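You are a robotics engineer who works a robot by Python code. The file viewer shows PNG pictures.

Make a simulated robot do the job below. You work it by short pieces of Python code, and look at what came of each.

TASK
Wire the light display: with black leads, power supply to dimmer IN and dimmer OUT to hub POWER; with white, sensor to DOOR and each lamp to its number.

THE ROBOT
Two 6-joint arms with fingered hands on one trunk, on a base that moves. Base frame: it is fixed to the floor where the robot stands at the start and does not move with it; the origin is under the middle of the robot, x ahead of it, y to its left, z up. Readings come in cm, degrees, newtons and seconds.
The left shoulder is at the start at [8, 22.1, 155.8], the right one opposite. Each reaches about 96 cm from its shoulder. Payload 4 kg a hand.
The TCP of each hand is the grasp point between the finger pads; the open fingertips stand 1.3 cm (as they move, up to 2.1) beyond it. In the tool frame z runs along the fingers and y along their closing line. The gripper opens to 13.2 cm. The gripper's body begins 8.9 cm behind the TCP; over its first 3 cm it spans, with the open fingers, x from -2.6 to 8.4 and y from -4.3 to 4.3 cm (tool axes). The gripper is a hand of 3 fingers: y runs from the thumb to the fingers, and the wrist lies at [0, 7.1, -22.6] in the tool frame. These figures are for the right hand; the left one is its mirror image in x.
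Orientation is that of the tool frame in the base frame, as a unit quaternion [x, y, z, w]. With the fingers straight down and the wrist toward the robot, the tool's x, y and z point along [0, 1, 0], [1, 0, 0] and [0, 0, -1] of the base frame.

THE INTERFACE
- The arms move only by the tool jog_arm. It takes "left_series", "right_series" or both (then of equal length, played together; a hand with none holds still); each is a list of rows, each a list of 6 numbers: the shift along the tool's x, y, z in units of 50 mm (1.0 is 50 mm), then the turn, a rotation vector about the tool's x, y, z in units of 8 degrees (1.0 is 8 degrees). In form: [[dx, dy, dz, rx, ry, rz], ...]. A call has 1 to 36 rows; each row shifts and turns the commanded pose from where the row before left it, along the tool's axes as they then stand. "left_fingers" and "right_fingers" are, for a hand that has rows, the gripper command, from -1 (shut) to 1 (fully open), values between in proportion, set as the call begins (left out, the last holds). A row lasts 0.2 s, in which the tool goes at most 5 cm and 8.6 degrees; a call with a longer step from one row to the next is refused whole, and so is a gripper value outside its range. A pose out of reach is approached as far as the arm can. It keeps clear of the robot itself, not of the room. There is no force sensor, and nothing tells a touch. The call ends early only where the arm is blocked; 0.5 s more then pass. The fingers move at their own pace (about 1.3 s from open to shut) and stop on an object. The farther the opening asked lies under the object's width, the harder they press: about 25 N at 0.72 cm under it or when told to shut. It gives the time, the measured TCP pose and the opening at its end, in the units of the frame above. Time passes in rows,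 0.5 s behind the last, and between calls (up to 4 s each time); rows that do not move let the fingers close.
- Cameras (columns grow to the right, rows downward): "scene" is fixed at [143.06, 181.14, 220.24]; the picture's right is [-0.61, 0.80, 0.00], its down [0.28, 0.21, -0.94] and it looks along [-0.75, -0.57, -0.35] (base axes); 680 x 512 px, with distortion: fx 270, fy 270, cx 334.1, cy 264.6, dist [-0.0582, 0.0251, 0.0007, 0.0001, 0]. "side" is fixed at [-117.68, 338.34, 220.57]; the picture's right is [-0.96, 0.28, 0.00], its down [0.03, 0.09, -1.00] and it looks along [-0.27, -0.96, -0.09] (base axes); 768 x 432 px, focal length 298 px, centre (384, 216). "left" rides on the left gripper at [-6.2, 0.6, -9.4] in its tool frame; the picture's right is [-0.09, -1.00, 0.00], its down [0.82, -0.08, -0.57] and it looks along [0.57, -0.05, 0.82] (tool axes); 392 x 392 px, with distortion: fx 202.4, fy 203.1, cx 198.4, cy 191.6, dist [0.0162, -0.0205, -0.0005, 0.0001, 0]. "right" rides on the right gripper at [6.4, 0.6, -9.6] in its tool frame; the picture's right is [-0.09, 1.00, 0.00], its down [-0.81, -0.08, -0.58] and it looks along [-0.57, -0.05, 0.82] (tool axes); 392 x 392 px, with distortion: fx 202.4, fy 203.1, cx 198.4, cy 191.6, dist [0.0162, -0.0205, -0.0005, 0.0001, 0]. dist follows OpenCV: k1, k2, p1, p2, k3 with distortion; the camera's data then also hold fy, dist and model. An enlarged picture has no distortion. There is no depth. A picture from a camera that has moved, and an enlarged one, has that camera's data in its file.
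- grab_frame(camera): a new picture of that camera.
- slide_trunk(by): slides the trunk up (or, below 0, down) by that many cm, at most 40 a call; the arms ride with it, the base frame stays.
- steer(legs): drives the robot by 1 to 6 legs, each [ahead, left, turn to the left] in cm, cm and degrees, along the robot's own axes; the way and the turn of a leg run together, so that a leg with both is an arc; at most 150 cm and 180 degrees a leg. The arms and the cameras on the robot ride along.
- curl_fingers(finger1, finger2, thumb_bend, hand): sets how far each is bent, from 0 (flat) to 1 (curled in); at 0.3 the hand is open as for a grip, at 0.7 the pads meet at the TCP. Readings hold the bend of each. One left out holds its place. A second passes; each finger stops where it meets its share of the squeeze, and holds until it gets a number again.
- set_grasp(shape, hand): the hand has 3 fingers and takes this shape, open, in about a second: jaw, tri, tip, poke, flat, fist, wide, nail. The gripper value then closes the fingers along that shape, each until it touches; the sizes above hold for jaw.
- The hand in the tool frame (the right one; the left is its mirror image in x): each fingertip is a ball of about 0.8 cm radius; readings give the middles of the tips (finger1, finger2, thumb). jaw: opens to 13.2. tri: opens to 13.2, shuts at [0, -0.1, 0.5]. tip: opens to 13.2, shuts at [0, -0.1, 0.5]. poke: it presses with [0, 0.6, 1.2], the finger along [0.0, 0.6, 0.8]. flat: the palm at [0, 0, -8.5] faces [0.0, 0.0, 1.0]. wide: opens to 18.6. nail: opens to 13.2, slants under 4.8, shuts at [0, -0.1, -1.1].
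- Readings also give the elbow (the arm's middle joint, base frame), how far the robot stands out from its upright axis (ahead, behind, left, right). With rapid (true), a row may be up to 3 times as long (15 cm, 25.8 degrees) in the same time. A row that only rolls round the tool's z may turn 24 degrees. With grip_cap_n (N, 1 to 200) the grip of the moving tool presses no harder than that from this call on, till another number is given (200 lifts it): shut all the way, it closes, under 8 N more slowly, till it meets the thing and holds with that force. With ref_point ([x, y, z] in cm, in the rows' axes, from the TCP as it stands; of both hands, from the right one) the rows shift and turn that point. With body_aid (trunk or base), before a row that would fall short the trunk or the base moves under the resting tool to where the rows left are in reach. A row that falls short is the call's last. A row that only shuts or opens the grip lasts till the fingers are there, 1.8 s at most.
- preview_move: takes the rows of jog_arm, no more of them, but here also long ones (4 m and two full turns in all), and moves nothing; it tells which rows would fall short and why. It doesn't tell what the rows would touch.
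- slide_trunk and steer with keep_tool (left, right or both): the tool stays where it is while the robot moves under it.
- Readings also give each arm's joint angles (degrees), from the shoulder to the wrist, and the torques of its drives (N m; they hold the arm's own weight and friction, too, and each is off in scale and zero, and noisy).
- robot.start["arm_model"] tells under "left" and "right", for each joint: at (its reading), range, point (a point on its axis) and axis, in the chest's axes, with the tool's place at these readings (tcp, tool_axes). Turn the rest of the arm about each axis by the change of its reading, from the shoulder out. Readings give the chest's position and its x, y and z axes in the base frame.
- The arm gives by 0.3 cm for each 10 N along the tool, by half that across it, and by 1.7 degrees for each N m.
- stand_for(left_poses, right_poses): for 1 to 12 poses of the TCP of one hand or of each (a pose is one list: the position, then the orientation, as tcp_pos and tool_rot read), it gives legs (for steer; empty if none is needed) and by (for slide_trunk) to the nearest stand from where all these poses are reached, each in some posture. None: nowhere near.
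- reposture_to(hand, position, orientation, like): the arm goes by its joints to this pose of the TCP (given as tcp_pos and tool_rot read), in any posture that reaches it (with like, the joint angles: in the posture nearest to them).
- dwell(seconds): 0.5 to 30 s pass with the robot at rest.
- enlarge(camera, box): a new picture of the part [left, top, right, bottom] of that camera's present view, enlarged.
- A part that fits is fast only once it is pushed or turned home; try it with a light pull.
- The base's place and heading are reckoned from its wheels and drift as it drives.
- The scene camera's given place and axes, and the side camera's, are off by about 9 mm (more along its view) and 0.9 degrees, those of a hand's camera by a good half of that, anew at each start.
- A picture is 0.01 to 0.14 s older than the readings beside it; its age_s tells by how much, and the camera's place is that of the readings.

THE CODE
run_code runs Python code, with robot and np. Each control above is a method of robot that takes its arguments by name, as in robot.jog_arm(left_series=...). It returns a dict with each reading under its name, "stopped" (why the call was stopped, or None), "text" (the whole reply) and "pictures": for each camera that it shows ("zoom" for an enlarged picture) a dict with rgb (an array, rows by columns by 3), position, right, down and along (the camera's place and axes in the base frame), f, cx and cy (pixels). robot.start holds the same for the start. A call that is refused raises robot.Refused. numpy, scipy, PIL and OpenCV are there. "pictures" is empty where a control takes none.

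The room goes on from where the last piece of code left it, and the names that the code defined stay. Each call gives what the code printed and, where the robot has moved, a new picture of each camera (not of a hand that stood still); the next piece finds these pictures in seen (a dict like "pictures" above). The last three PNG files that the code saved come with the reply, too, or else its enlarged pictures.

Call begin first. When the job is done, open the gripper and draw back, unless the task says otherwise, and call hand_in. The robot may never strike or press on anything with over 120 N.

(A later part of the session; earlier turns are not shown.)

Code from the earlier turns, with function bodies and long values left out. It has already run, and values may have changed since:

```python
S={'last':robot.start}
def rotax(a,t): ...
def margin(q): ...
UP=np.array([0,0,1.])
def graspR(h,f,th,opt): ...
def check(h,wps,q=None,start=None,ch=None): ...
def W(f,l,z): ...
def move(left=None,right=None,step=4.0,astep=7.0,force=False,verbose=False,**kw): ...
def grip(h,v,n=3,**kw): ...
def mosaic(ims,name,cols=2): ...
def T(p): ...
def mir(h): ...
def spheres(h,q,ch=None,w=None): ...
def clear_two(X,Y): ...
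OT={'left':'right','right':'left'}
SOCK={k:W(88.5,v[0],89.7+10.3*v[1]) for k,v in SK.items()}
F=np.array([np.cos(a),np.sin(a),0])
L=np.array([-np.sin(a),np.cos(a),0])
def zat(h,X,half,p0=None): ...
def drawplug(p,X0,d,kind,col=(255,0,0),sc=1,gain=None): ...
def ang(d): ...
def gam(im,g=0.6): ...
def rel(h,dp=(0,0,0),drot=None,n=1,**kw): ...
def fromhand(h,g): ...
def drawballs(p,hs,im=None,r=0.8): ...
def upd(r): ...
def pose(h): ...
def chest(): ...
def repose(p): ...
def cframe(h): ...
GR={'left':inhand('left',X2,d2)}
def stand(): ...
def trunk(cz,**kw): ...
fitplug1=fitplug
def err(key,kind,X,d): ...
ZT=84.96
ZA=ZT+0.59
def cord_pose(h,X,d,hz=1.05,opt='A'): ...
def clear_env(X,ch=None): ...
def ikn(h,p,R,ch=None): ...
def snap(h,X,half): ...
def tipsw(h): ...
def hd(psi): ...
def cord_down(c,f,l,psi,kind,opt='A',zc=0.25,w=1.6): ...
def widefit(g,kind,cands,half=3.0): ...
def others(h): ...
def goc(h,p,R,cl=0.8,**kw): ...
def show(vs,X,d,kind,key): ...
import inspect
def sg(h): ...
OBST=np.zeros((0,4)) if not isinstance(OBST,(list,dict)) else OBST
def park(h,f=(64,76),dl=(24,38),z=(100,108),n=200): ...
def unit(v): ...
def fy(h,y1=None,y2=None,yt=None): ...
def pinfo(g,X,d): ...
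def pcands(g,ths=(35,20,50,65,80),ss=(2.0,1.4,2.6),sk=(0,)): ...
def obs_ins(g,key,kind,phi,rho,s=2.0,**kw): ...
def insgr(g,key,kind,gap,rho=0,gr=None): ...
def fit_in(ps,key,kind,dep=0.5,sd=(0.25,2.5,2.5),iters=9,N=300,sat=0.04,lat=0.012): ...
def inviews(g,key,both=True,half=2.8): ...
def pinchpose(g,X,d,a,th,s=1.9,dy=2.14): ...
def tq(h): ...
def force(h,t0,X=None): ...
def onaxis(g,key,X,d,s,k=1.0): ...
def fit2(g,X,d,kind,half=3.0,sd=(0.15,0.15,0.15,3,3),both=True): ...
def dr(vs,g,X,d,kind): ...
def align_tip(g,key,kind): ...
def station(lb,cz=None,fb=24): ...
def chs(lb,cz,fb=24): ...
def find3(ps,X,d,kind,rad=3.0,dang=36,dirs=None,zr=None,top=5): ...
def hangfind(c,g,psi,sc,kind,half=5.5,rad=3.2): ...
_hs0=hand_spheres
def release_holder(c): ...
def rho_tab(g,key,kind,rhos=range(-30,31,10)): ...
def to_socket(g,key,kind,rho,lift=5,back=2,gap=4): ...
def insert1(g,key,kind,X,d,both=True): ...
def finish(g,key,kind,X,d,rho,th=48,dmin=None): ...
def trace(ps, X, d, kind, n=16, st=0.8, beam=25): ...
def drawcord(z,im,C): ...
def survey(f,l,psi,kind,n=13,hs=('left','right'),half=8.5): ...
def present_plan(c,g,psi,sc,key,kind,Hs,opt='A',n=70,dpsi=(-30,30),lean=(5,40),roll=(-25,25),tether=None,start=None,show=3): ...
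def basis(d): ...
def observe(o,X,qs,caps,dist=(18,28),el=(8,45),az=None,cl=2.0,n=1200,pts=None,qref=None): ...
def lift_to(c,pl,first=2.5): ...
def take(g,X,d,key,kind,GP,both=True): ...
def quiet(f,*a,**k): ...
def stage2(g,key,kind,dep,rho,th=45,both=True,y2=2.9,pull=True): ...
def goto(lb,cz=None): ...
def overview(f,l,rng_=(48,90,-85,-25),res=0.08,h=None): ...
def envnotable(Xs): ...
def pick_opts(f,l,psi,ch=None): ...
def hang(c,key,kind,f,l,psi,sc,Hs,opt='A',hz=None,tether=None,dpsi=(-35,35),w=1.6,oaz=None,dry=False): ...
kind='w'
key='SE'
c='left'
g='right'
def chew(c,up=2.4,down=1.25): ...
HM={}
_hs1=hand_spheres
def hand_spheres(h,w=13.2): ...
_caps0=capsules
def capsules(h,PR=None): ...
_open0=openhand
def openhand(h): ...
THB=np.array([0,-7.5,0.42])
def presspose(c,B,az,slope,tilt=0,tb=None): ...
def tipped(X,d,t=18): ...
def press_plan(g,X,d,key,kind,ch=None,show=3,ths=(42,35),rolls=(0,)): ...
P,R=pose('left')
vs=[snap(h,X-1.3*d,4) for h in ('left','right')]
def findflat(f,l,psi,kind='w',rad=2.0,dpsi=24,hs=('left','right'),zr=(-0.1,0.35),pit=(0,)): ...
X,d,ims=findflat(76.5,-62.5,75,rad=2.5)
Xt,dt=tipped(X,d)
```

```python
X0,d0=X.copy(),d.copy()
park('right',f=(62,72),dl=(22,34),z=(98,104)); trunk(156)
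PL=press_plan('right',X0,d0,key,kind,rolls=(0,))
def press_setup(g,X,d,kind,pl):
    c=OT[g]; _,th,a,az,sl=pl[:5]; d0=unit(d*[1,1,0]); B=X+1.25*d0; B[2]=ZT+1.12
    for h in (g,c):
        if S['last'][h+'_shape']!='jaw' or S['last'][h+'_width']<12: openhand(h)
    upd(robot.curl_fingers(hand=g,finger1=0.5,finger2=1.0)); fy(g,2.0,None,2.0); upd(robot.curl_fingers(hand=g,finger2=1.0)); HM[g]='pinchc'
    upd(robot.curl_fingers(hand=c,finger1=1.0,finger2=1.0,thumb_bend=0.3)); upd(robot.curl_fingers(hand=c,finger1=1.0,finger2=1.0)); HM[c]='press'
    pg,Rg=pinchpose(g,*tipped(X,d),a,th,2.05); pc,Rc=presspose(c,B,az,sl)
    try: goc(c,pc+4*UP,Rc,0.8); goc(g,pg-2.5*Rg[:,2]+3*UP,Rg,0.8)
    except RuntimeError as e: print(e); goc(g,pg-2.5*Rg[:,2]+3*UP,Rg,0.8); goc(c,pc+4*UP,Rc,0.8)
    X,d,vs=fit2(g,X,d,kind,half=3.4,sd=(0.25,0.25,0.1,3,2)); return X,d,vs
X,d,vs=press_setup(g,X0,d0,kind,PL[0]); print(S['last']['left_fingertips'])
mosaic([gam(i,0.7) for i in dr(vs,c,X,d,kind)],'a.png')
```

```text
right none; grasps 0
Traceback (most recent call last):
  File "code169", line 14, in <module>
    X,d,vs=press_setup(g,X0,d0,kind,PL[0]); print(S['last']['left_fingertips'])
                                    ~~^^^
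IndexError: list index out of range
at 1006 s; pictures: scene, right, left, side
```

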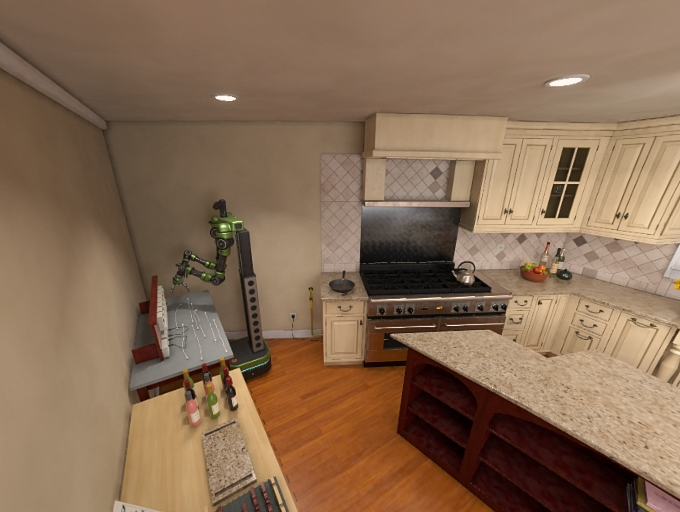

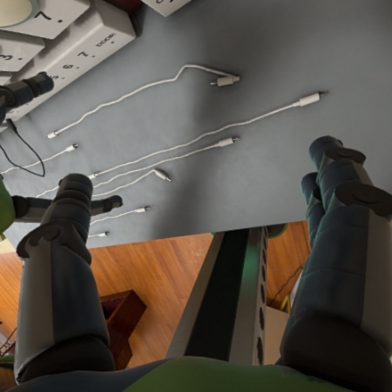

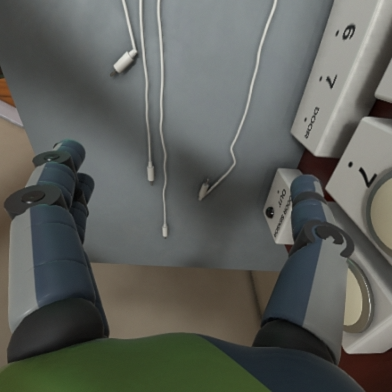

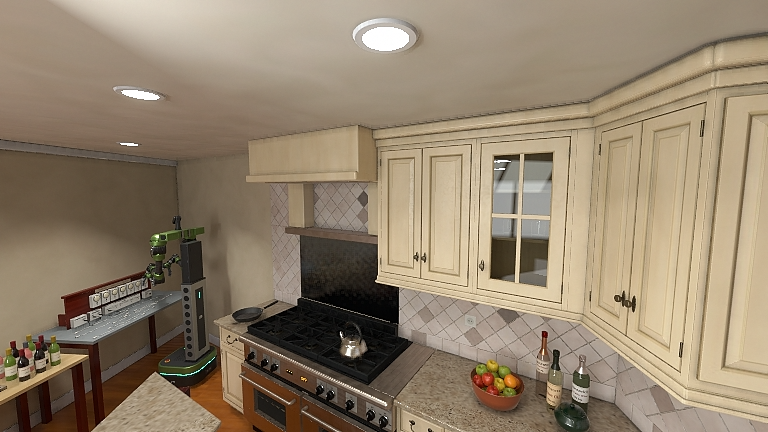

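```python
src=inspect.getsource(press_plan).replace("q2=ikn(g,p-5*R[:,2],R,ch)","q2=ikn(g,p-1.5*R[:,2]+2.5*UP,R,ch)"); exec(src)
src=inspect.getsource(press_setup).replace("pg-2.5*Rg[:,2]+3*UP","pg-1.5*Rg[:,2]+2.5*UP"); exec(src)
def stand_search(g,X,d,key,kind,fbs=(24,29),lbs=None,czs=(140,148,156),n=4):
    cur=T(chest()[0]); out=[]; l0=T(X)[1]
    for fb in fbs:
        for lb in (lbs or sorted({round(cur[1])}|{float(np.clip(round(l0+k),-47,-3)) for k in (-20,-10,0,10,20)})):
            for cz in czs:
                o=press_plan(g,X,d,key,kind,ch=chs(lb,cz,fb),show=0,ths=(42,))
                if o: out.append((o[0][0]-0.04*abs(lb-cur[1])-0.08*abs(fb-cur[0])-0.03*abs(cz-140),fb,lb,cz,o[0]))
    out.sort(key=lambda x:-x[0])
    for o in out[:n]: print(g,'%.1f'%o[0],o[1:4],o[4][5].round(0),'| az %.0f sl %d'%o[4][3:5],o[4][6].round(0),'two %.1f env %.1f'%o[4][7:9])
    return out
SS=stand_search(g,X0,d0,key,kind)
mosaic([cframe('left')['rgb'][:8,:8]],'a.png',1)
```

```text
right 9.9 (24, -47.0, 156) [  11.   24.   42.   40. -102.   18.] | az 317 sl 55 [-20.  28.  32.  58. -64.  25.] two 2.6 env 2.3
at 1006 s; pictures: a.png
```

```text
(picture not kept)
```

```python
station(-47)
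PL=press_plan(g,X0,d0,key,kind)
X,d,vs=press_setup(g,X0,d0,kind,PL[0]); print(S['last']['left_fingertips'])
mosaic([gam(i,0.7) for i in dr(vs,c,X,d,kind)],'a.png')
```

```text
stand (array([ 24.04, -46.86, 156.12]), np.float64(-0.6809206813040599))
right locate ['H7t', 'HDt', 'L7t', 'SEt'] shift [ 0.05 -0.27 -0.07] [ 0.01  0.02 -0.11] res 0.7
right th 42 [  11.   23.   42.   40. -102.   18.] | press az 317 slope 55 [-20.  28.  33.  58. -64.  25.] two 2.6 env 2.3
right th 42 [  11.   23.   42.   40. -102.   18.] | press az 317 slope 45 [-18.  25.  32.  68. -61.  11.] two 2.6 env 1.7
right th 42 [  11.   23.   42.   40. -102.   18.] | press az 337 slope 55 [-24.  14.  55.  56. -49.  48.] two 2.1 env 2.3
fit [ 77.39 -63.23  85.26] [77.09 -1.68] 0.65 moved [-0.05 -0.18 -0.41]
[[-1.26, -2.04, -4.4], [1.21, -2.18, -4.38], [0.0, -7.45, 0.36]]
at 1028 s; pictures: scene, right, left, side, a.png
```

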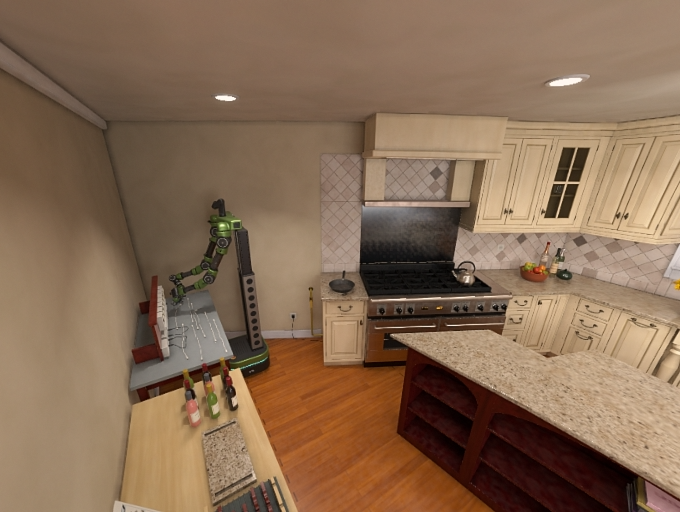

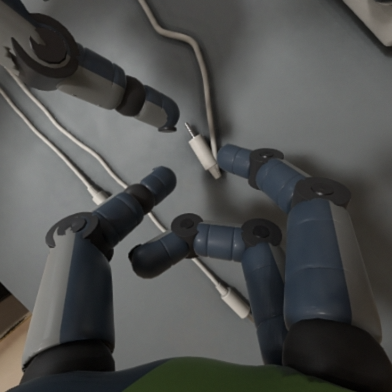

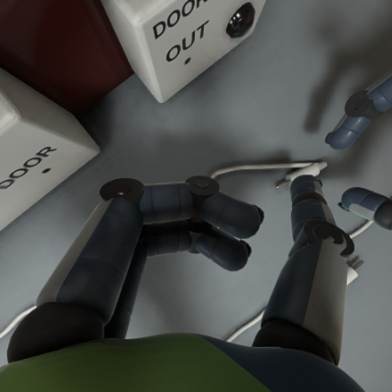

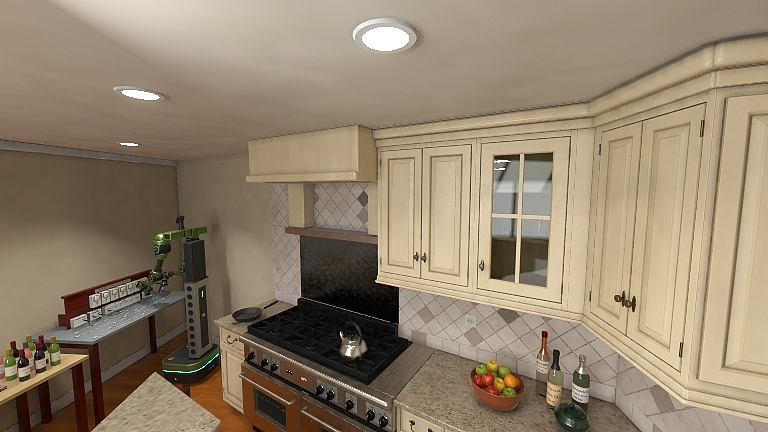

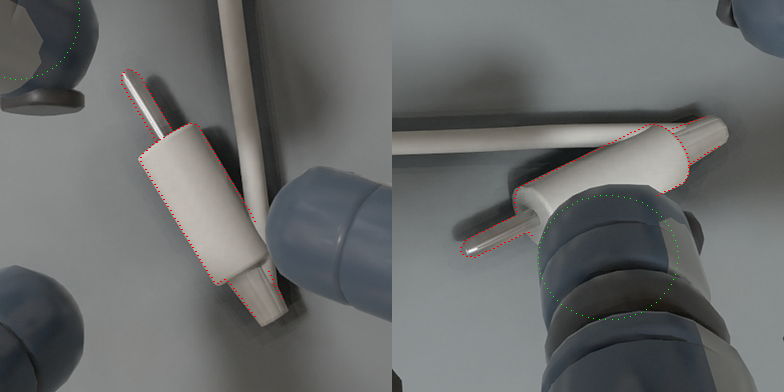

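```python
def mono(h,X,d,kind,tilt=0,half=3.2,sd=0.25,sa=3):
    z=snap(h,X-1.0*d,half); repose(z); d0=unit(d*[1,1,0]); X=X.copy(); X[2]=ZA
    if tilt: X[2]=ZT+0.04+0.54*np.cos(np.radians(tilt)); dd=np.cos(np.radians(tilt))*d0-np.sin(np.radians(tilt))*UP
    else: dd=d0
    z0=X[2]; fs=[]
    for k in (0.5,1,2):
        X1,d1=X,dd
        for kk in (k,0.15):
            X1,d1,s=fitplug1([z],X1,d1,kind,sd=(sd*kk,sd*kk,0,sa*kk,0),pol=-1 if kind=='b' else 0,iters=10,N=300)
            o=z['position']; X1=o+(X1-o)*(z0-o[2])/(X1[2]-o[2])
        fs.append((X1,d1,s))
    X1,d1,s=max(fs,key=lambda r:r[2]); print(h,'mono',T(X1),ang(d1),round(s,2)); return X1,d1,z,s
def press(c,X,d,kind,az,sl,hz=1.02,ahead=1.25):
    for up in (2.6,hz):
        X,d,z,s=mono(c,X,d,kind); B=X+ahead*d; B[2]=ZT+up; p,R=presspose(c,B,az,sl)
        if up>2: move(**{c:[(p,R)]},step=1.5)
        else: t0=tq(c); move(**{c:[(p+0.8*UP,R),(p,R)]},step=0.4); print('press F',force(c,t0).round(1),'ball h %.2f'%(tipsw(c)[2][2]-ZT))
    return X,d,z
pl=PL[0]; Xg,dg,zg,_=mono(g,X,d,kind)
Xc,dc,zc=press(c,X,d,kind,pl[3],pl[4]); ims=[drawplug(zg,Xg,dg,kind),drawplug(zc,Xc,dc,kind)]
Xt,dt,z,s=mono(g,tipped(Xg,dg)[0],dg,kind,tilt=18); z2=zat(c,Xc-1*dc,3.2)
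mosaic([gam(i,0.7) for i in ims+[drawplug(z,Xt,dt,kind),drawplug(z2,*tipped(Xc,dc),kind)]],'a.png')
```

```text
right mono [ 77.43 -63.28  85.55] [76.89  0.  ] 0.66
left mono [ 77.49 -63.09  85.55] [76.68  0.  ] 0.66
left mono [ 77.46 -63.12  85.55] [76.6  0. ] 0.68
press F [-0.8  0.1 -1.4] ball h 1.09
right mono [ 77.49 -63.4   85.51] [ 76. -18.] 0.74
at 1030 s; pictures: scene, left, side, a.png
```

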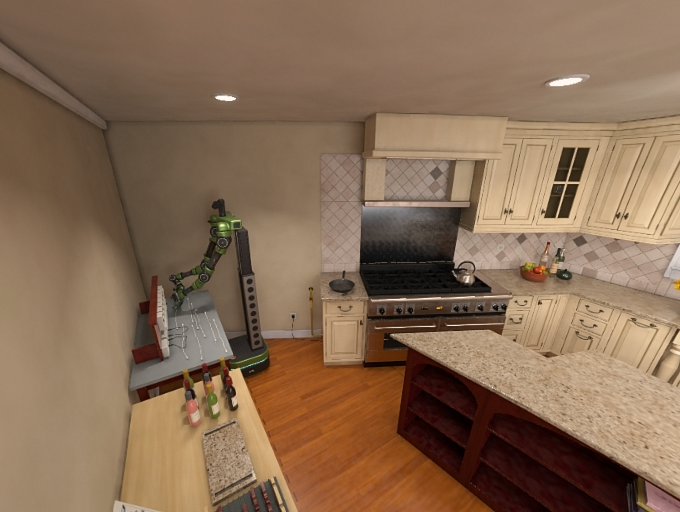

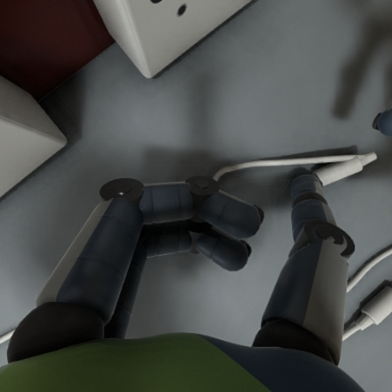

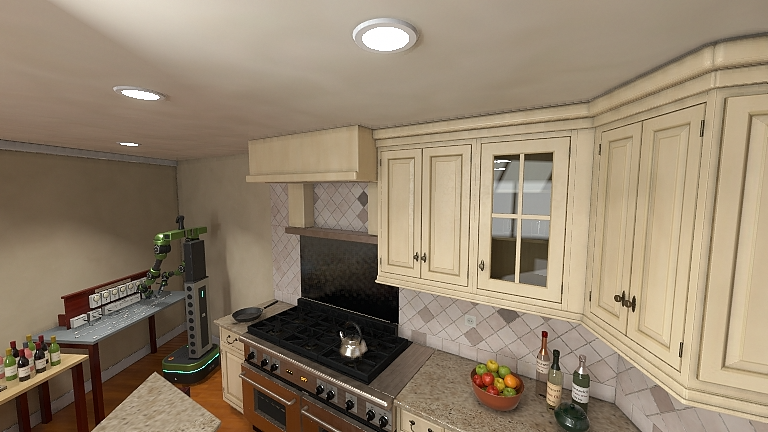

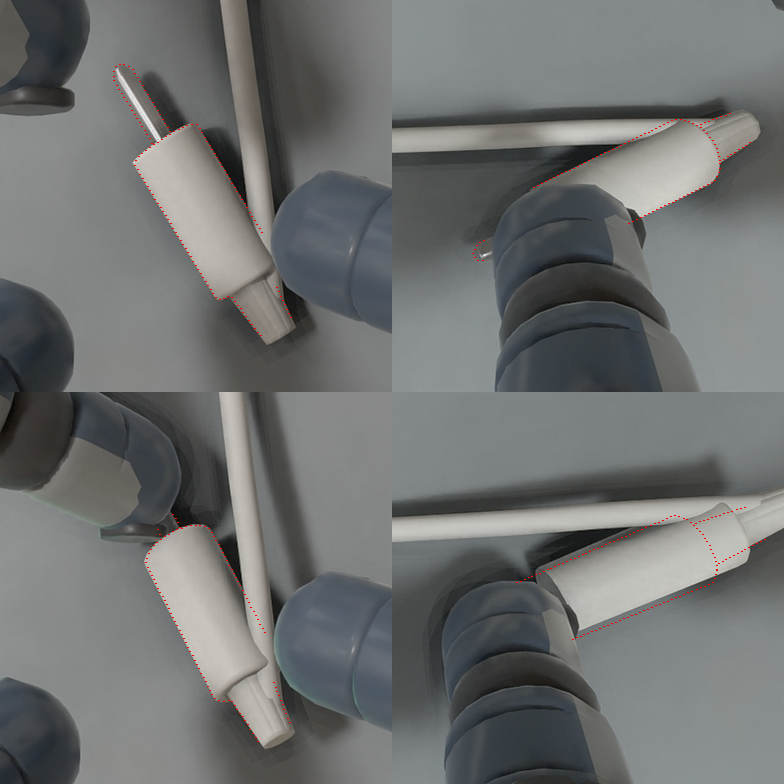

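```python
def tip_pinch(g,Xt,dt,kind,a,th,y1=1.9,yt=1.9,s=2.05):
    fy(g,y1,None,yt); p,R=pinchpose(g,Xt,dt,a,th,s); move(**{g:[(p+1.8*UP,R)]},step=1.2)
    Xt,dt,z,sc=mono(g,Xt,dt,kind,tilt=18,sd=0.12,sa=2); p,R=pinchpose(g,Xt,dt,a,th,s); move(**{g:[(p+0.9*UP,R),(p,R)]},step=0.6)
    z1=zat(g,Xt-1.3*dt,3.2); print('ball h',(tipsw(g)[1:,2]-ZT).round(2))
    if max(y1,yt)>1.6: fy(g,1.42,None,1.42)
    ft=fy(g,0.72,None,0.78); gap=np.linalg.norm(ft[0]-ft[2]); print('gap %.2f'%gap); return Xt,dt,z1,gap
Xt,dt,z1,gap=tip_pinch(g,Xt,dt,kind,pl[2],pl[1],y1=1.55)
ims=[z1,zat(g,Xt-1.3*dt,3.2)]
rel(c,2*UP+1.0*unit(dt*[1,1,0]),n=2); rel(g,1.5*UP,n=2)
X,d,im2=widefit(g,kind,pcands(g,ths=(42,30,54),ss=(2.05,1.6))); pinfo(g,X,d)
mosaic([gam(i['rgb'] if isinstance(i,dict) else i,0.7) for i in ims+im2],'a.png')
```

```text
right mono [ 77.42 -63.41  85.51] [ 74.92 -17.99] 0.74
ball h [1.17 1.36]
gap 2.31
held [ 1.41 -0.67  1.93] [ 0.44 -0.58  0.69] 0.5 [np.float64(0.5), np.float64(0.5), np.float64(0.5), np.float64(0.5), np.float64(0.47)] [-4.67  2.98  4.37 -2.21 -1.14 -0.33 -1.9   1.11  0.62]
s [4.67 2.21 1.9 ] r [5.29 1.19 1.27] out 0.14 theta 47 skew -7 gap 2.46
at 1038 s; pictures: scene, right, left, side, a.png
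```

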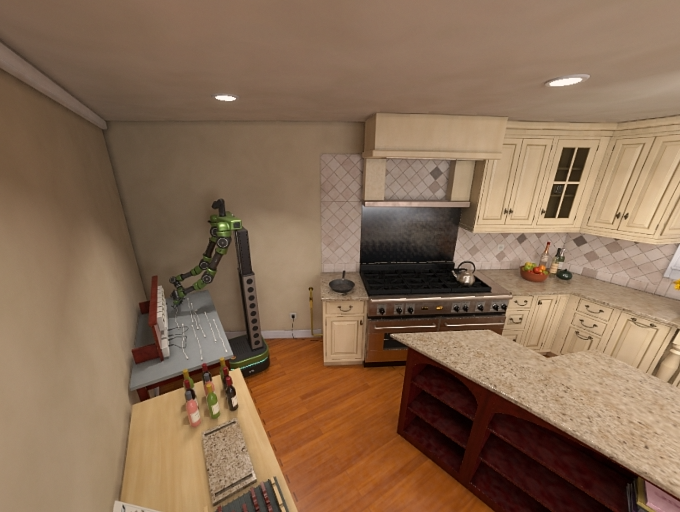

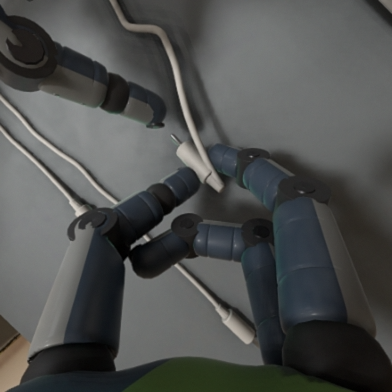

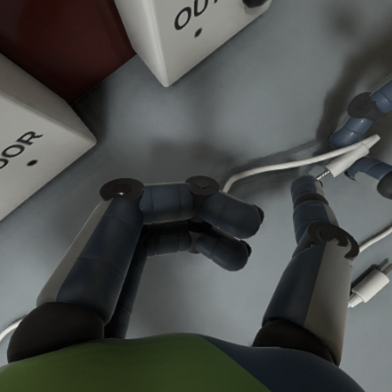

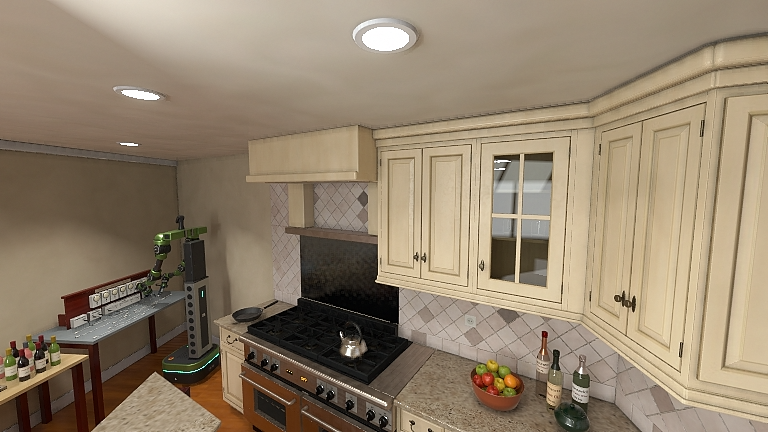

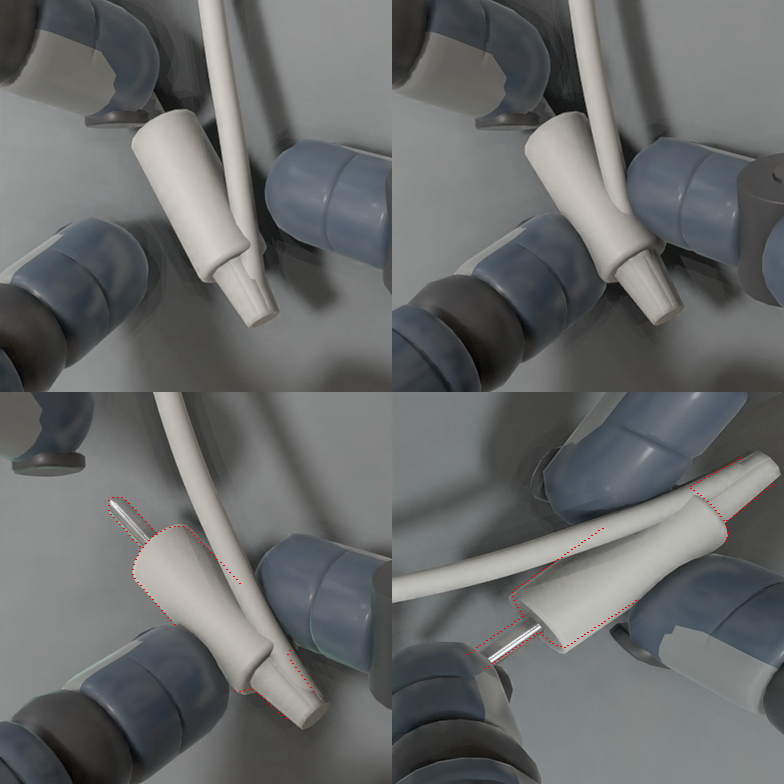

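```python
P,R=pose(c); move(left=[(P+6*UP+5*L-3*F,R)]); openhand(c)
P,R=pose(g); print(ikn(g,P+3*UP,R))
R1=rotax(UP,np.radians(-40))@R; R1=rotax(-L,np.radians(15))@R1; p1=P+8*UP-6*F-3*L; print(check(g,[(P+1*UP-1*F,R),(p1,R1)]))
move(right=[(P+1*UP-1*F,R),(p1,R1)],step=2)
trunk(141,keep_tool='both'); print(stand())
RT=rho_tab(g,key,kind,(-20,-10,0,10,20))
mosaic([zat(g,fromhand(g,GR[g])[0],5)],'a.png',1)
```

```text
[  11.26   17.98   59.31   42.71 -110.49   27.13]
{'margin': 6.8, 'jump': np.float64(9.1), 'err': 0, 'q5': np.float64(86.6), 'q': array([ 21.3, -13.2,  99.7,  58.6, -86.6,  42.6])}
(array([ 24.14, -47.11, 140.92]), np.float64(-0.7874929008928423))
-20 [-22.  -1.  94. -20. -29. 137.] m 30 q5 -29 spread 36 plugs 38.2 body 5.0
-10 [-19.  -2.  97.  -6. -27. 133.] m 33 q5 -27 spread 39 plugs 39.6 body 4.9
0 [-15.  -3.  99.   9. -25. 127.] m 40 q5 -24 spread 40 plugs 40.5 body 4.9
10 [-12.  -4.  99.  26. -23. 119.] m 41 q5 -23 spread 39 plugs 41.5 body 5.2
20 [ -8.  -4.  99.  45. -23. 110.] m 41 q5 -22 spread 36 plugs 42.6 body 5.9
at 1045 s; pictures: scene, right, left, side, a.png
```

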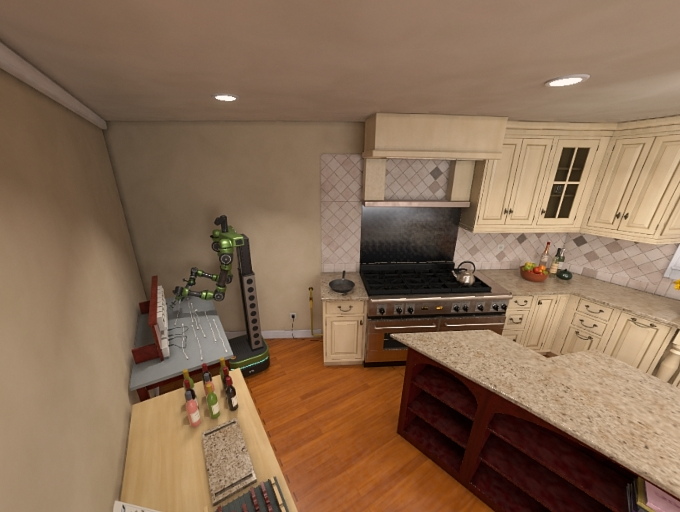

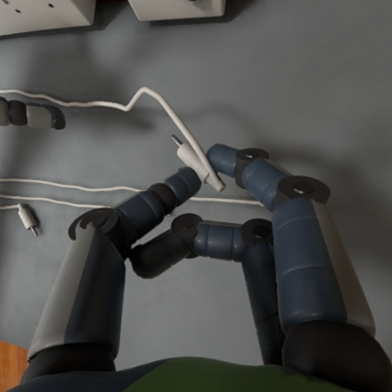

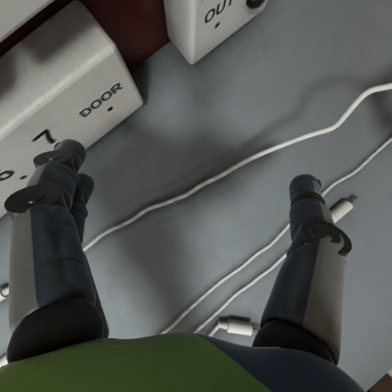

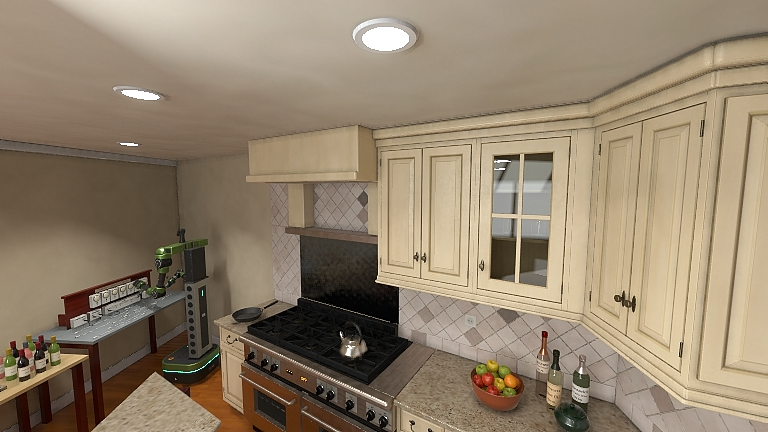

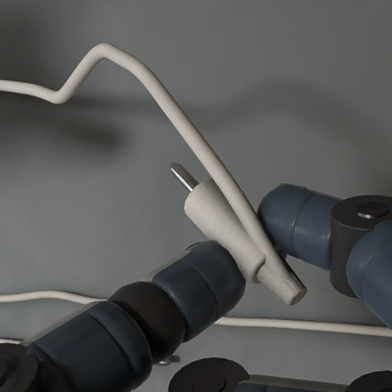

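```python
X,d=fromhand(g,GR[g]); P,R=pose(g); print(T(X),ang(d))
R1=rotax(UP,np.radians(10-ang(d)[0]))@rotax(np.cross(UP,unit(d*[1,1,0])),np.radians(50+ang(d)[1]))@R; d1=R1@GR[g][1]; print(ang(d1))
p1=W(73,-68,ZT+0.9)-1.4*d1-R1@GR[g][0]; print(check(g,[(p1+7*UP,R1),(p1,R1)]),clear_two(spheres(g,ikn(g,p1,R1)),others(g)))
move(right=[(p1+7*UP,R1),(p1,R1)],step=1.5); ims=[cframe(g)['rgb'],zat('left',p1+2*UP,8)]
move(right=[(p1+5*UP,R1)],step=2); ims+=[cframe(g)['rgb'],zat('left',p1+6*UP,8)]
mosaic(ims,'a.png')
```

```text
[ 72.69 -67.66  95.29] [ 47.59 -11.78]
[ 10. -50.]
{'margin': 9.6, 'jump': np.float64(8.3), 'err': 0, 'q5': np.float64(94.0), 'q': array([ -4.8,  -1. , 112.2,  17.3, -94. , 119.8])} 4.053873002796723
at 1049 s; pictures: scene, right, side, a.png
```

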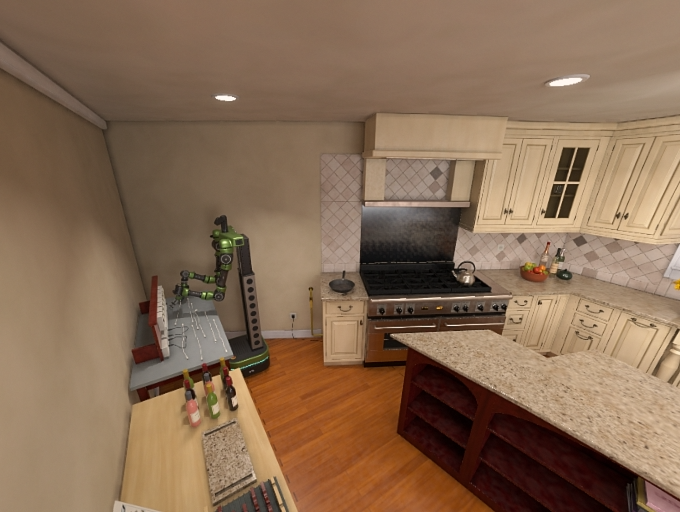

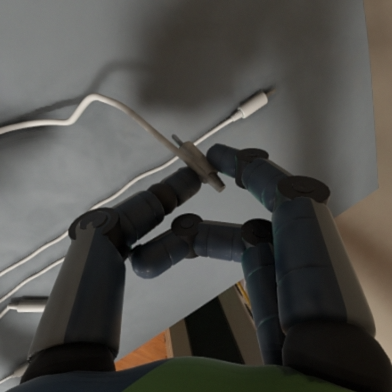

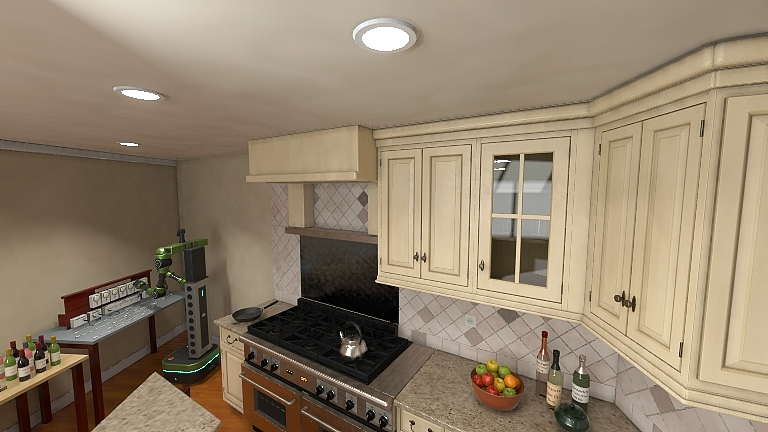

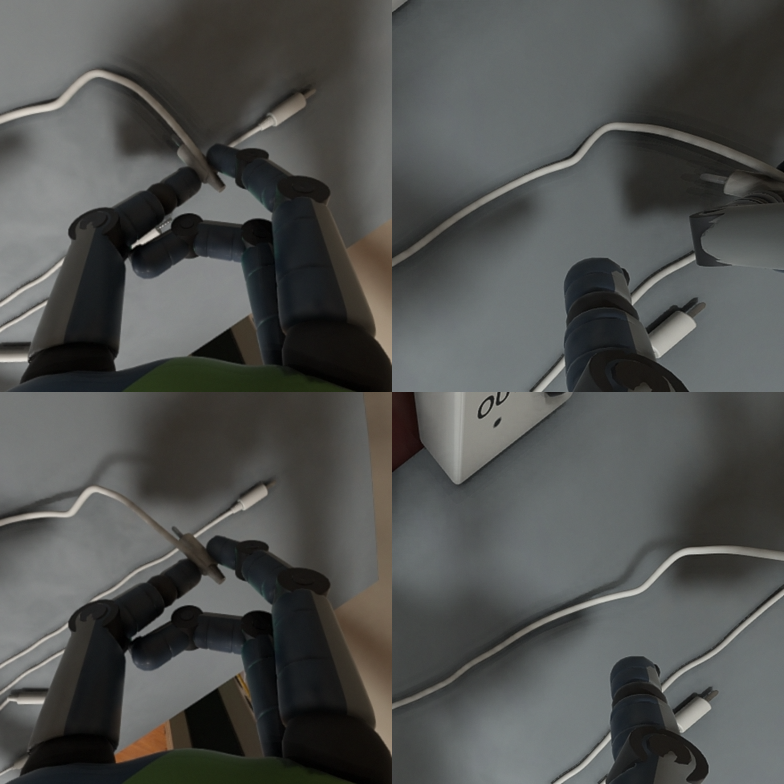

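```python
p,R=insgr(g,key,kind,7,0); Rr=rotax(UP,np.radians(-22))@R; pr=p-14*L+2*UP-2*F; print(check(g,[(pr,Rr),(p,R)]))
move(right=[(pr,Rr)],step=2); ims=[cframe(g)['rgb']]
move(right=[(p-6*L,R)],step=2)
obs_ins(g,key,kind,43,0,2.1)
move(right=[insgr(g,key,kind,3,0)],step=1.5)
X,d,im2=widefit(g,kind,[GR[g]]+pcands(g,ths=(40,50),ss=(2.05,))); pinfo(g,X,d)
mosaic([gam(i,0.7) for i in ims+[cframe(g)['rgb']]+im2],'a.png')
```

```text
{'margin': 16.8, 'jump': np.float64(11.8), 'err': 0, 'q5': np.float64(23.8), 'q': array([-19.2, -14.2, 109.4,   0.3, -23.8, 136.2])}
obs 237 [array([ 83., -30.,  94.]), array([ 81., -34., 101.])]
held [ 1.52 -0.54  1.77] [ 0.44 -0.54  0.72] 0.49 [np.float64(0.49), np.float64(0.49), np.float64(0.49)] [-4.77  3.13  4.01 -2.03 -1.04 -0.48 -1.84  1.13  0.47]
s [4.77 2.03 1.84] r [5.09 1.15 1.22] out -0.02 theta 48 skew -4 gap 2.38
at 1060 s; pictures: scene, right, left, side, a.png
```

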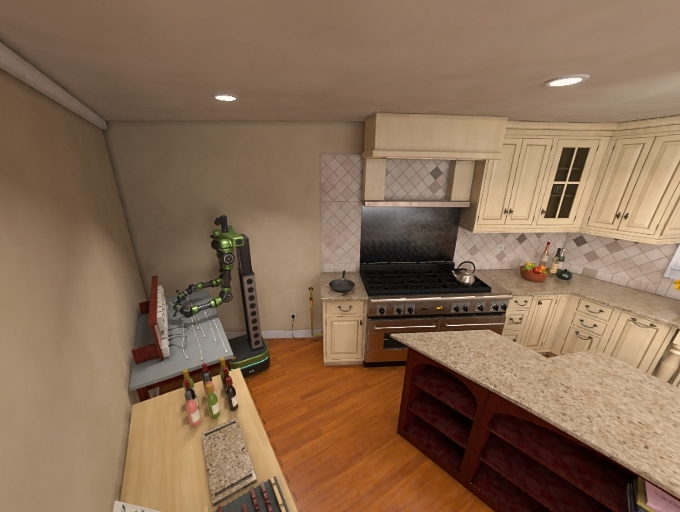

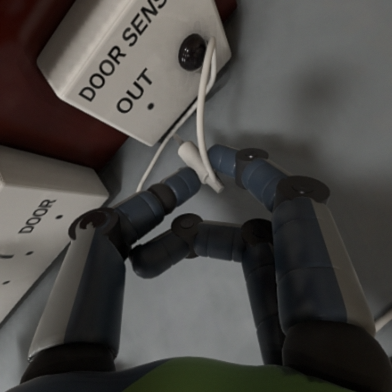

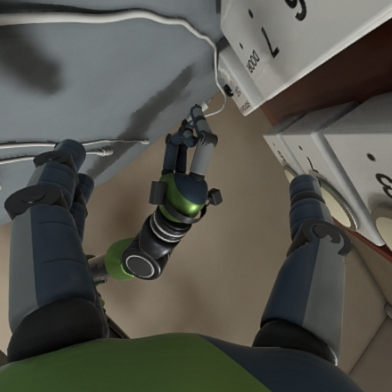

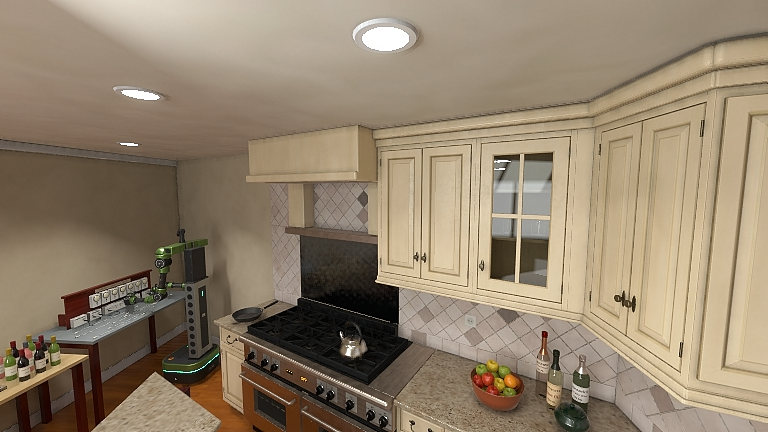

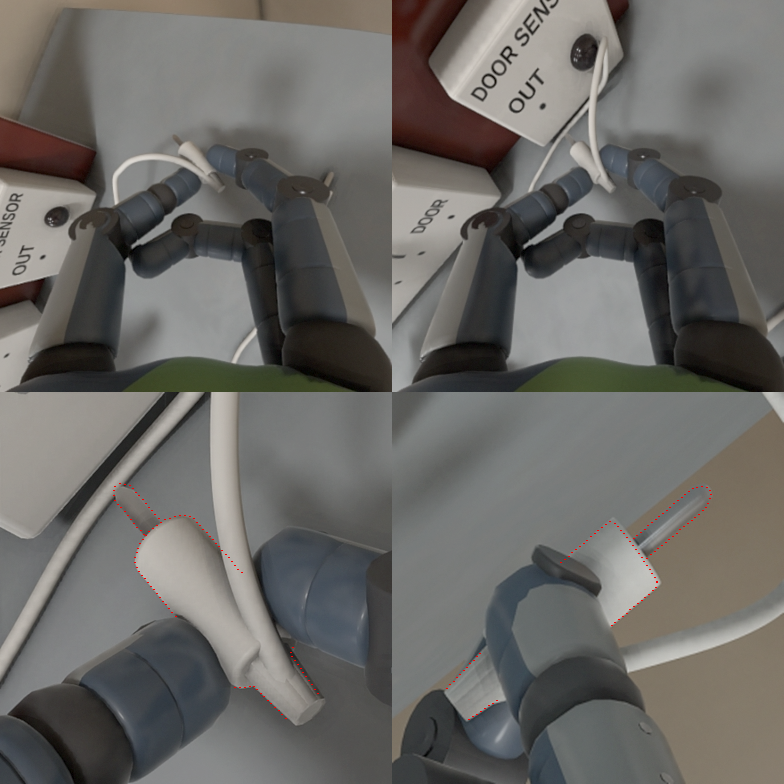

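```python
X,d,vs=align_tip(g,key,kind); ims=show(vs,X,d,kind,key)
tip,an=err(key,kind,X,d)
if np.linalg.norm(tip[1:])<0.07:
    X,d,dep,vs=insert1(g,key,kind,X,d); ims+=[drawplug(z,X,d,kind) for z in vs]
mosaic([gam(i,0.8) for i in ims],'a.png')
```

```text
tip [-3.21  0.12  0.26] ang [-2.1 -1.7] s 0.52 lm [3, 2] slip [-0.    0.   -0.01] t 1059.7
tip [-0.97 -0.11 -0.07] ang [ 0.5 -0.5] s 0.53 lm [3, 2] slip [ 0.01  0.   -0.05] t 1060.9
tip [-0.53  0.    0.11] ang [-0.2  0.2] s 0.53 lm [3, 2] slip [ 0.    0.01 -0.01] t 1062.0
tip [-0.31 -0.04 -0.02] ang [-0.1  0.1] s 0.53 lm [3, 2] slip [-0.01  0.    0.  ] t 1063.5
s [4.7  1.99 1.78] r [5.09 1.13 1.24] out -0.08 theta 49 skew -5 gap 2.38
SE depth 0.25 of 1.40  yaw 1.2 pitch -1.3  s 0.57
s [4.66 1.99 1.74] r [5.06 1.15 1.23] out -0.15 theta 50 skew -6 gap 2.38
   F [ 5.   0.2 -1.9]
SE depth 0.74 of 1.40  yaw -7.6 pitch -3.2  s 0.43
s [5.43 1.81 1.51] r [4.04 1.51 1.13] out -0.26 theta 52 skew -7 gap 2.61
   F [ 6.6  0.1 -2.2]
at 1067 s; pictures: scene, right, side, a.png
```

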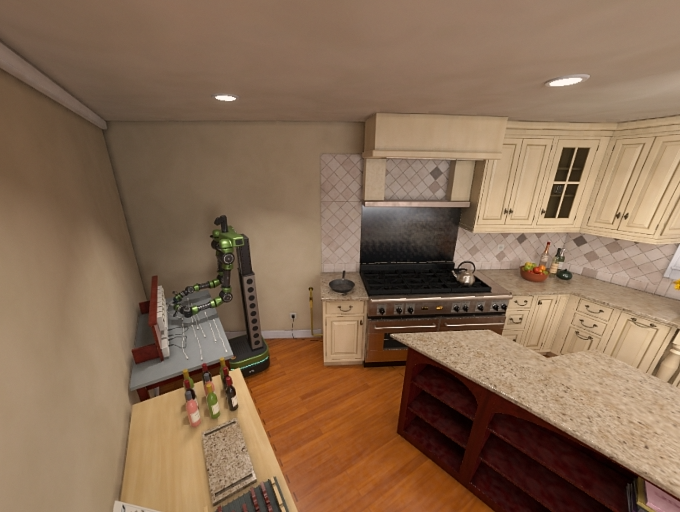

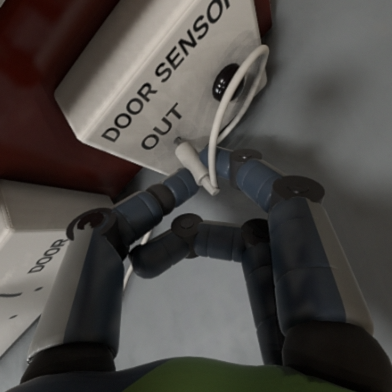

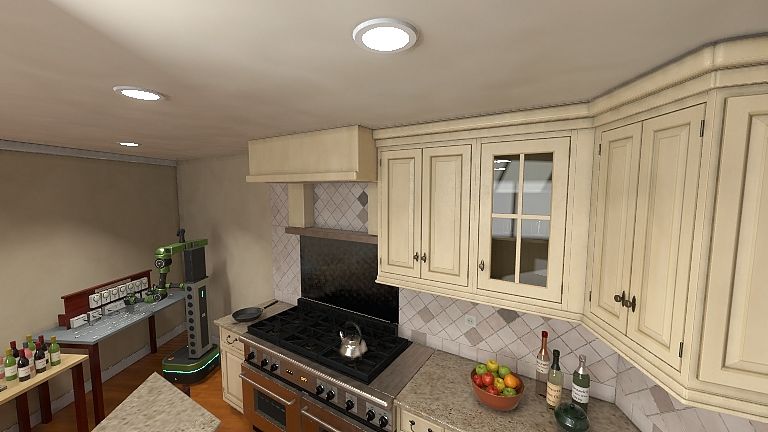

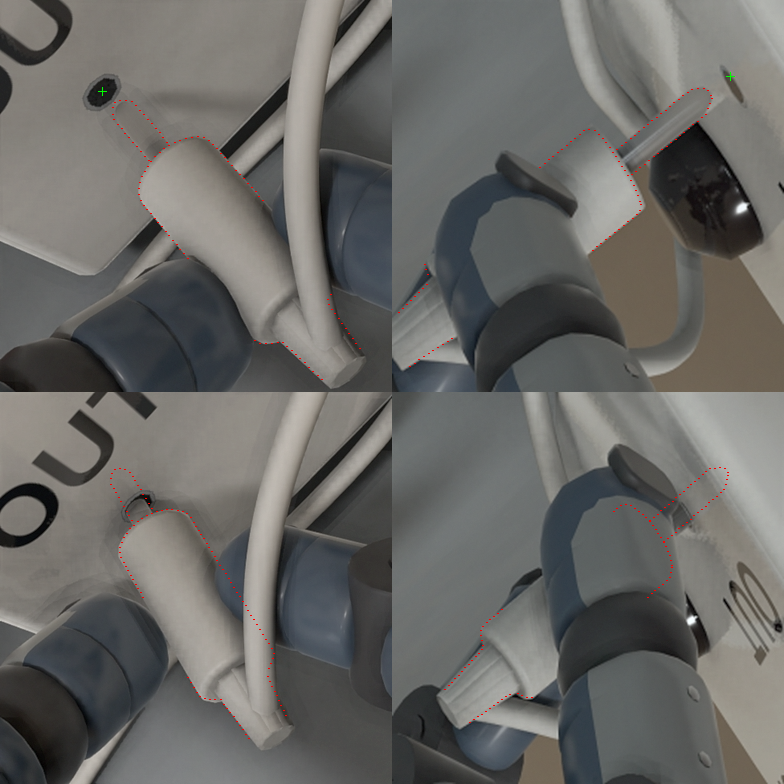

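```python
print(S['last']['right_fingertips'],S['last']['right_bend'],T(tipsw(g)-SOCK[key]))
vs=inviews(g,key); X,d,dep=fit_in(vs,key,kind,0.6,sd=(0.2,4,4)); pinfo(g,X,d)
z=zat(g,SOCK[key]-0.5*F,1.3)
mosaic([gam(drawballs(v,[g],drawplug(v,X,d,kind)),0.8) for v in vs]+[z,zat('left',SOCK[key]-2.5*F,5.5)],'a.png')
```

```text
[[1.19, 1.01, 0.55], [-1.2, -2.17, -4.45], [0.01, -0.68, 0.08]] [0.68, 1.0, 0.78] [[-5.49  3.96  2.78]
 [-2.61 -1.   -0.02]
 [-2.53  1.11  0.09]]
SE depth 0.52 of 1.40  yaw -2.6 pitch -5.2  s 0.56
s [5.11 1.76 1.78] r [4.5  0.96 1.21] out -0.24 theta 54 skew 1 gap 2.11
at 1067 s; pictures: a.png
```

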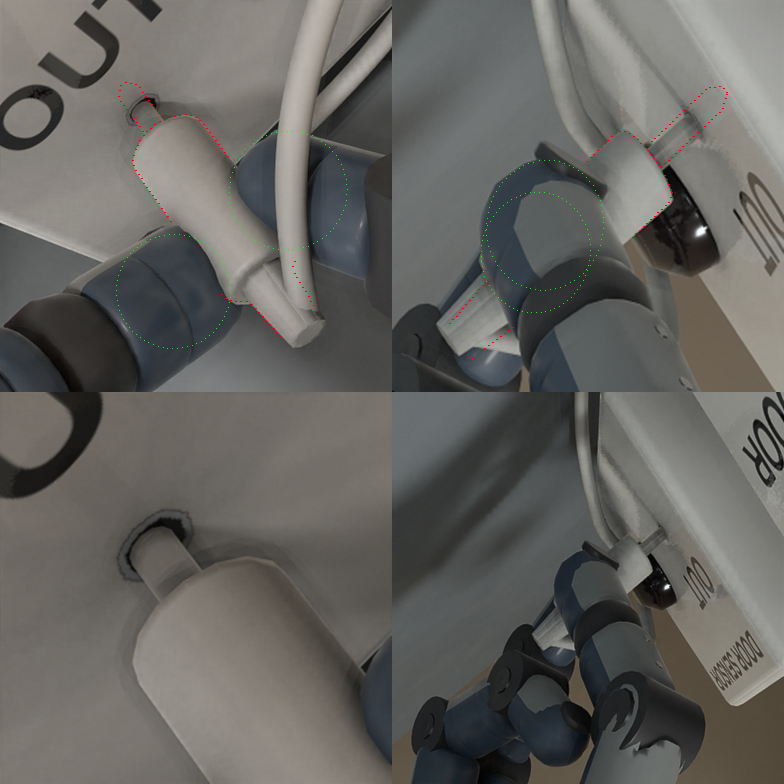

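```python
t0=tq(g); s=1.77; ims=[]
for k in range(4):
    rel(g,0.25*F+onaxis(g,key,X,d,s,0.7),n=2); f=force(g,t0)
    vs=inviews(g,key); X,d,dep=fit_in(vs,key,kind,dep+0.1,sd=(0.15,3,3)); s=pinfo(g,X,d); print(f.round(1),S['last']['right_fingertips'][::2],S['last']['right_bend'])
    if dep>1.0 or f[0]>11 or s<1.3: break
mosaic([gam(drawplug(v,X,d,kind),0.8) for v in vs],'a.png')
```

```text
SE depth 0.33 of 1.40  yaw 2.8 pitch -0.0  s 0.60
s [4.24 1.69 1.61] r [5.11 1.05 1.06] out -0.39 theta 49 skew -2 gap 1.96
[ 9.3 -0.9 -2.7] [[1.14, 1.32, 0.73], [0.05, -0.21, 0.18]] [0.66, 1.0, 0.75]
SE depth 0.40 of 1.40  yaw 3.7 pitch 3.0  s 0.62
s [3.95 1.68 1.7 ] r [5.3  1.04 1.12] out -0.31 theta 46 skew 0 gap 2.06
[11.8 -0.1 -2.7] [[1.17, 1.4, 0.73], [-0.02, -0.14, 0.04]] [0.66, 1.0, 0.75]
at 1068 s; pictures: scene, side, a.png
```

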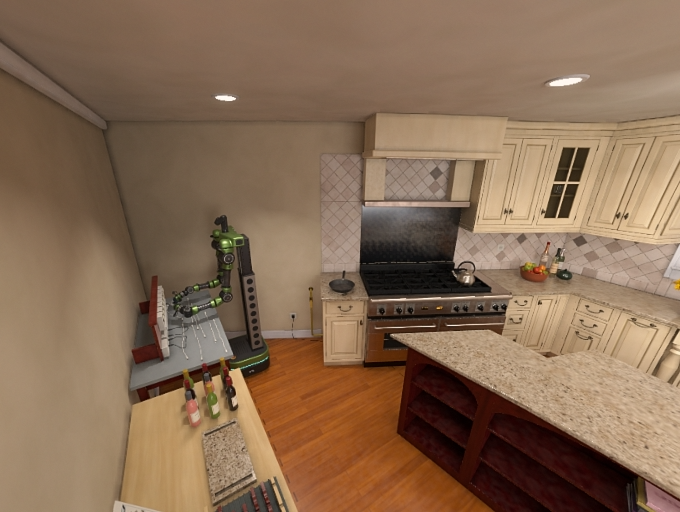

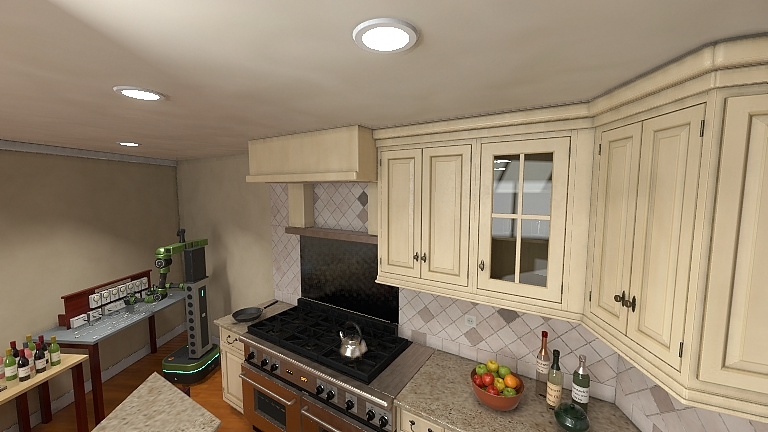

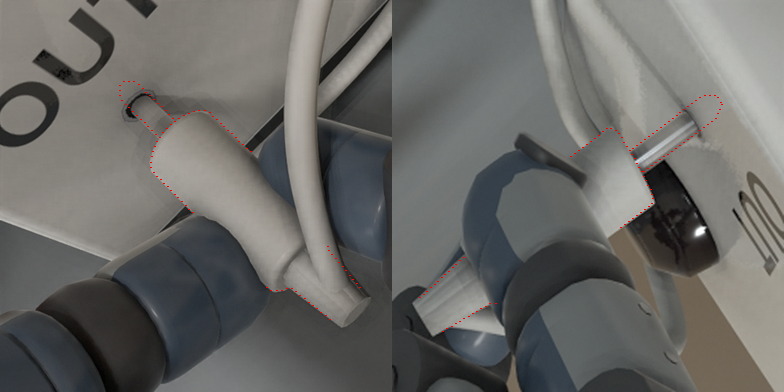

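```python
ims=[]
for k in range(4):
    upd(robot.dwell(seconds=0.5)); f=force(g,t0); raw=T(pose(g)[0])
    vs=inviews(g,key); X,d,dep=fit_in(vs,key,kind,dep,sd=(0.2,4,4)); print(raw,T(pose(g)[0]),f.round(1),S['last']['right_fingertips'][::2]); ims.append(gam(drawplug(vs[1],X,d,kind),0.8))
mosaic(ims,'a.png')
```

```text
SE depth 0.41 of 1.40  yaw 4.1 pitch 2.9  s 0.61
[ 86.49 -60.32  89.3 ] [ 86.46 -60.09  89.3 ] [10.2 -0.3 -1.7] [[1.17, 1.4, 0.73], [-0.02, -0.14, 0.04]]
SE depth 0.41 of 1.40  yaw 3.9 pitch 2.6  s 0.62
[ 86.49 -60.32  89.3 ] [ 86.47 -60.09  89.3 ] [10.1 -0.3 -1.7] [[1.17, 1.4, 0.73], [-0.02, -0.14, 0.04]]
SE depth 0.41 of 1.40  yaw 3.9 pitch 3.1  s 0.62
[ 86.49 -60.32  89.3 ] [ 86.47 -60.09  89.3 ] [10.1 -0.2 -1.7] [[1.17, 1.4, 0.73], [-0.02, -0.14, 0.04]]
SE depth 0.39 of 1.40  yaw 4.1 pitch 0.7  s 0.59
[ 86.5  -60.31  89.3 ] [ 86.47 -60.08  89.3 ] [10.3 -0.  -2. ] [[1.17, 1.4, 0.73], [-0.02, -0.14, 0.04]]
at 1070 s; pictures: scene, side, a.png
```

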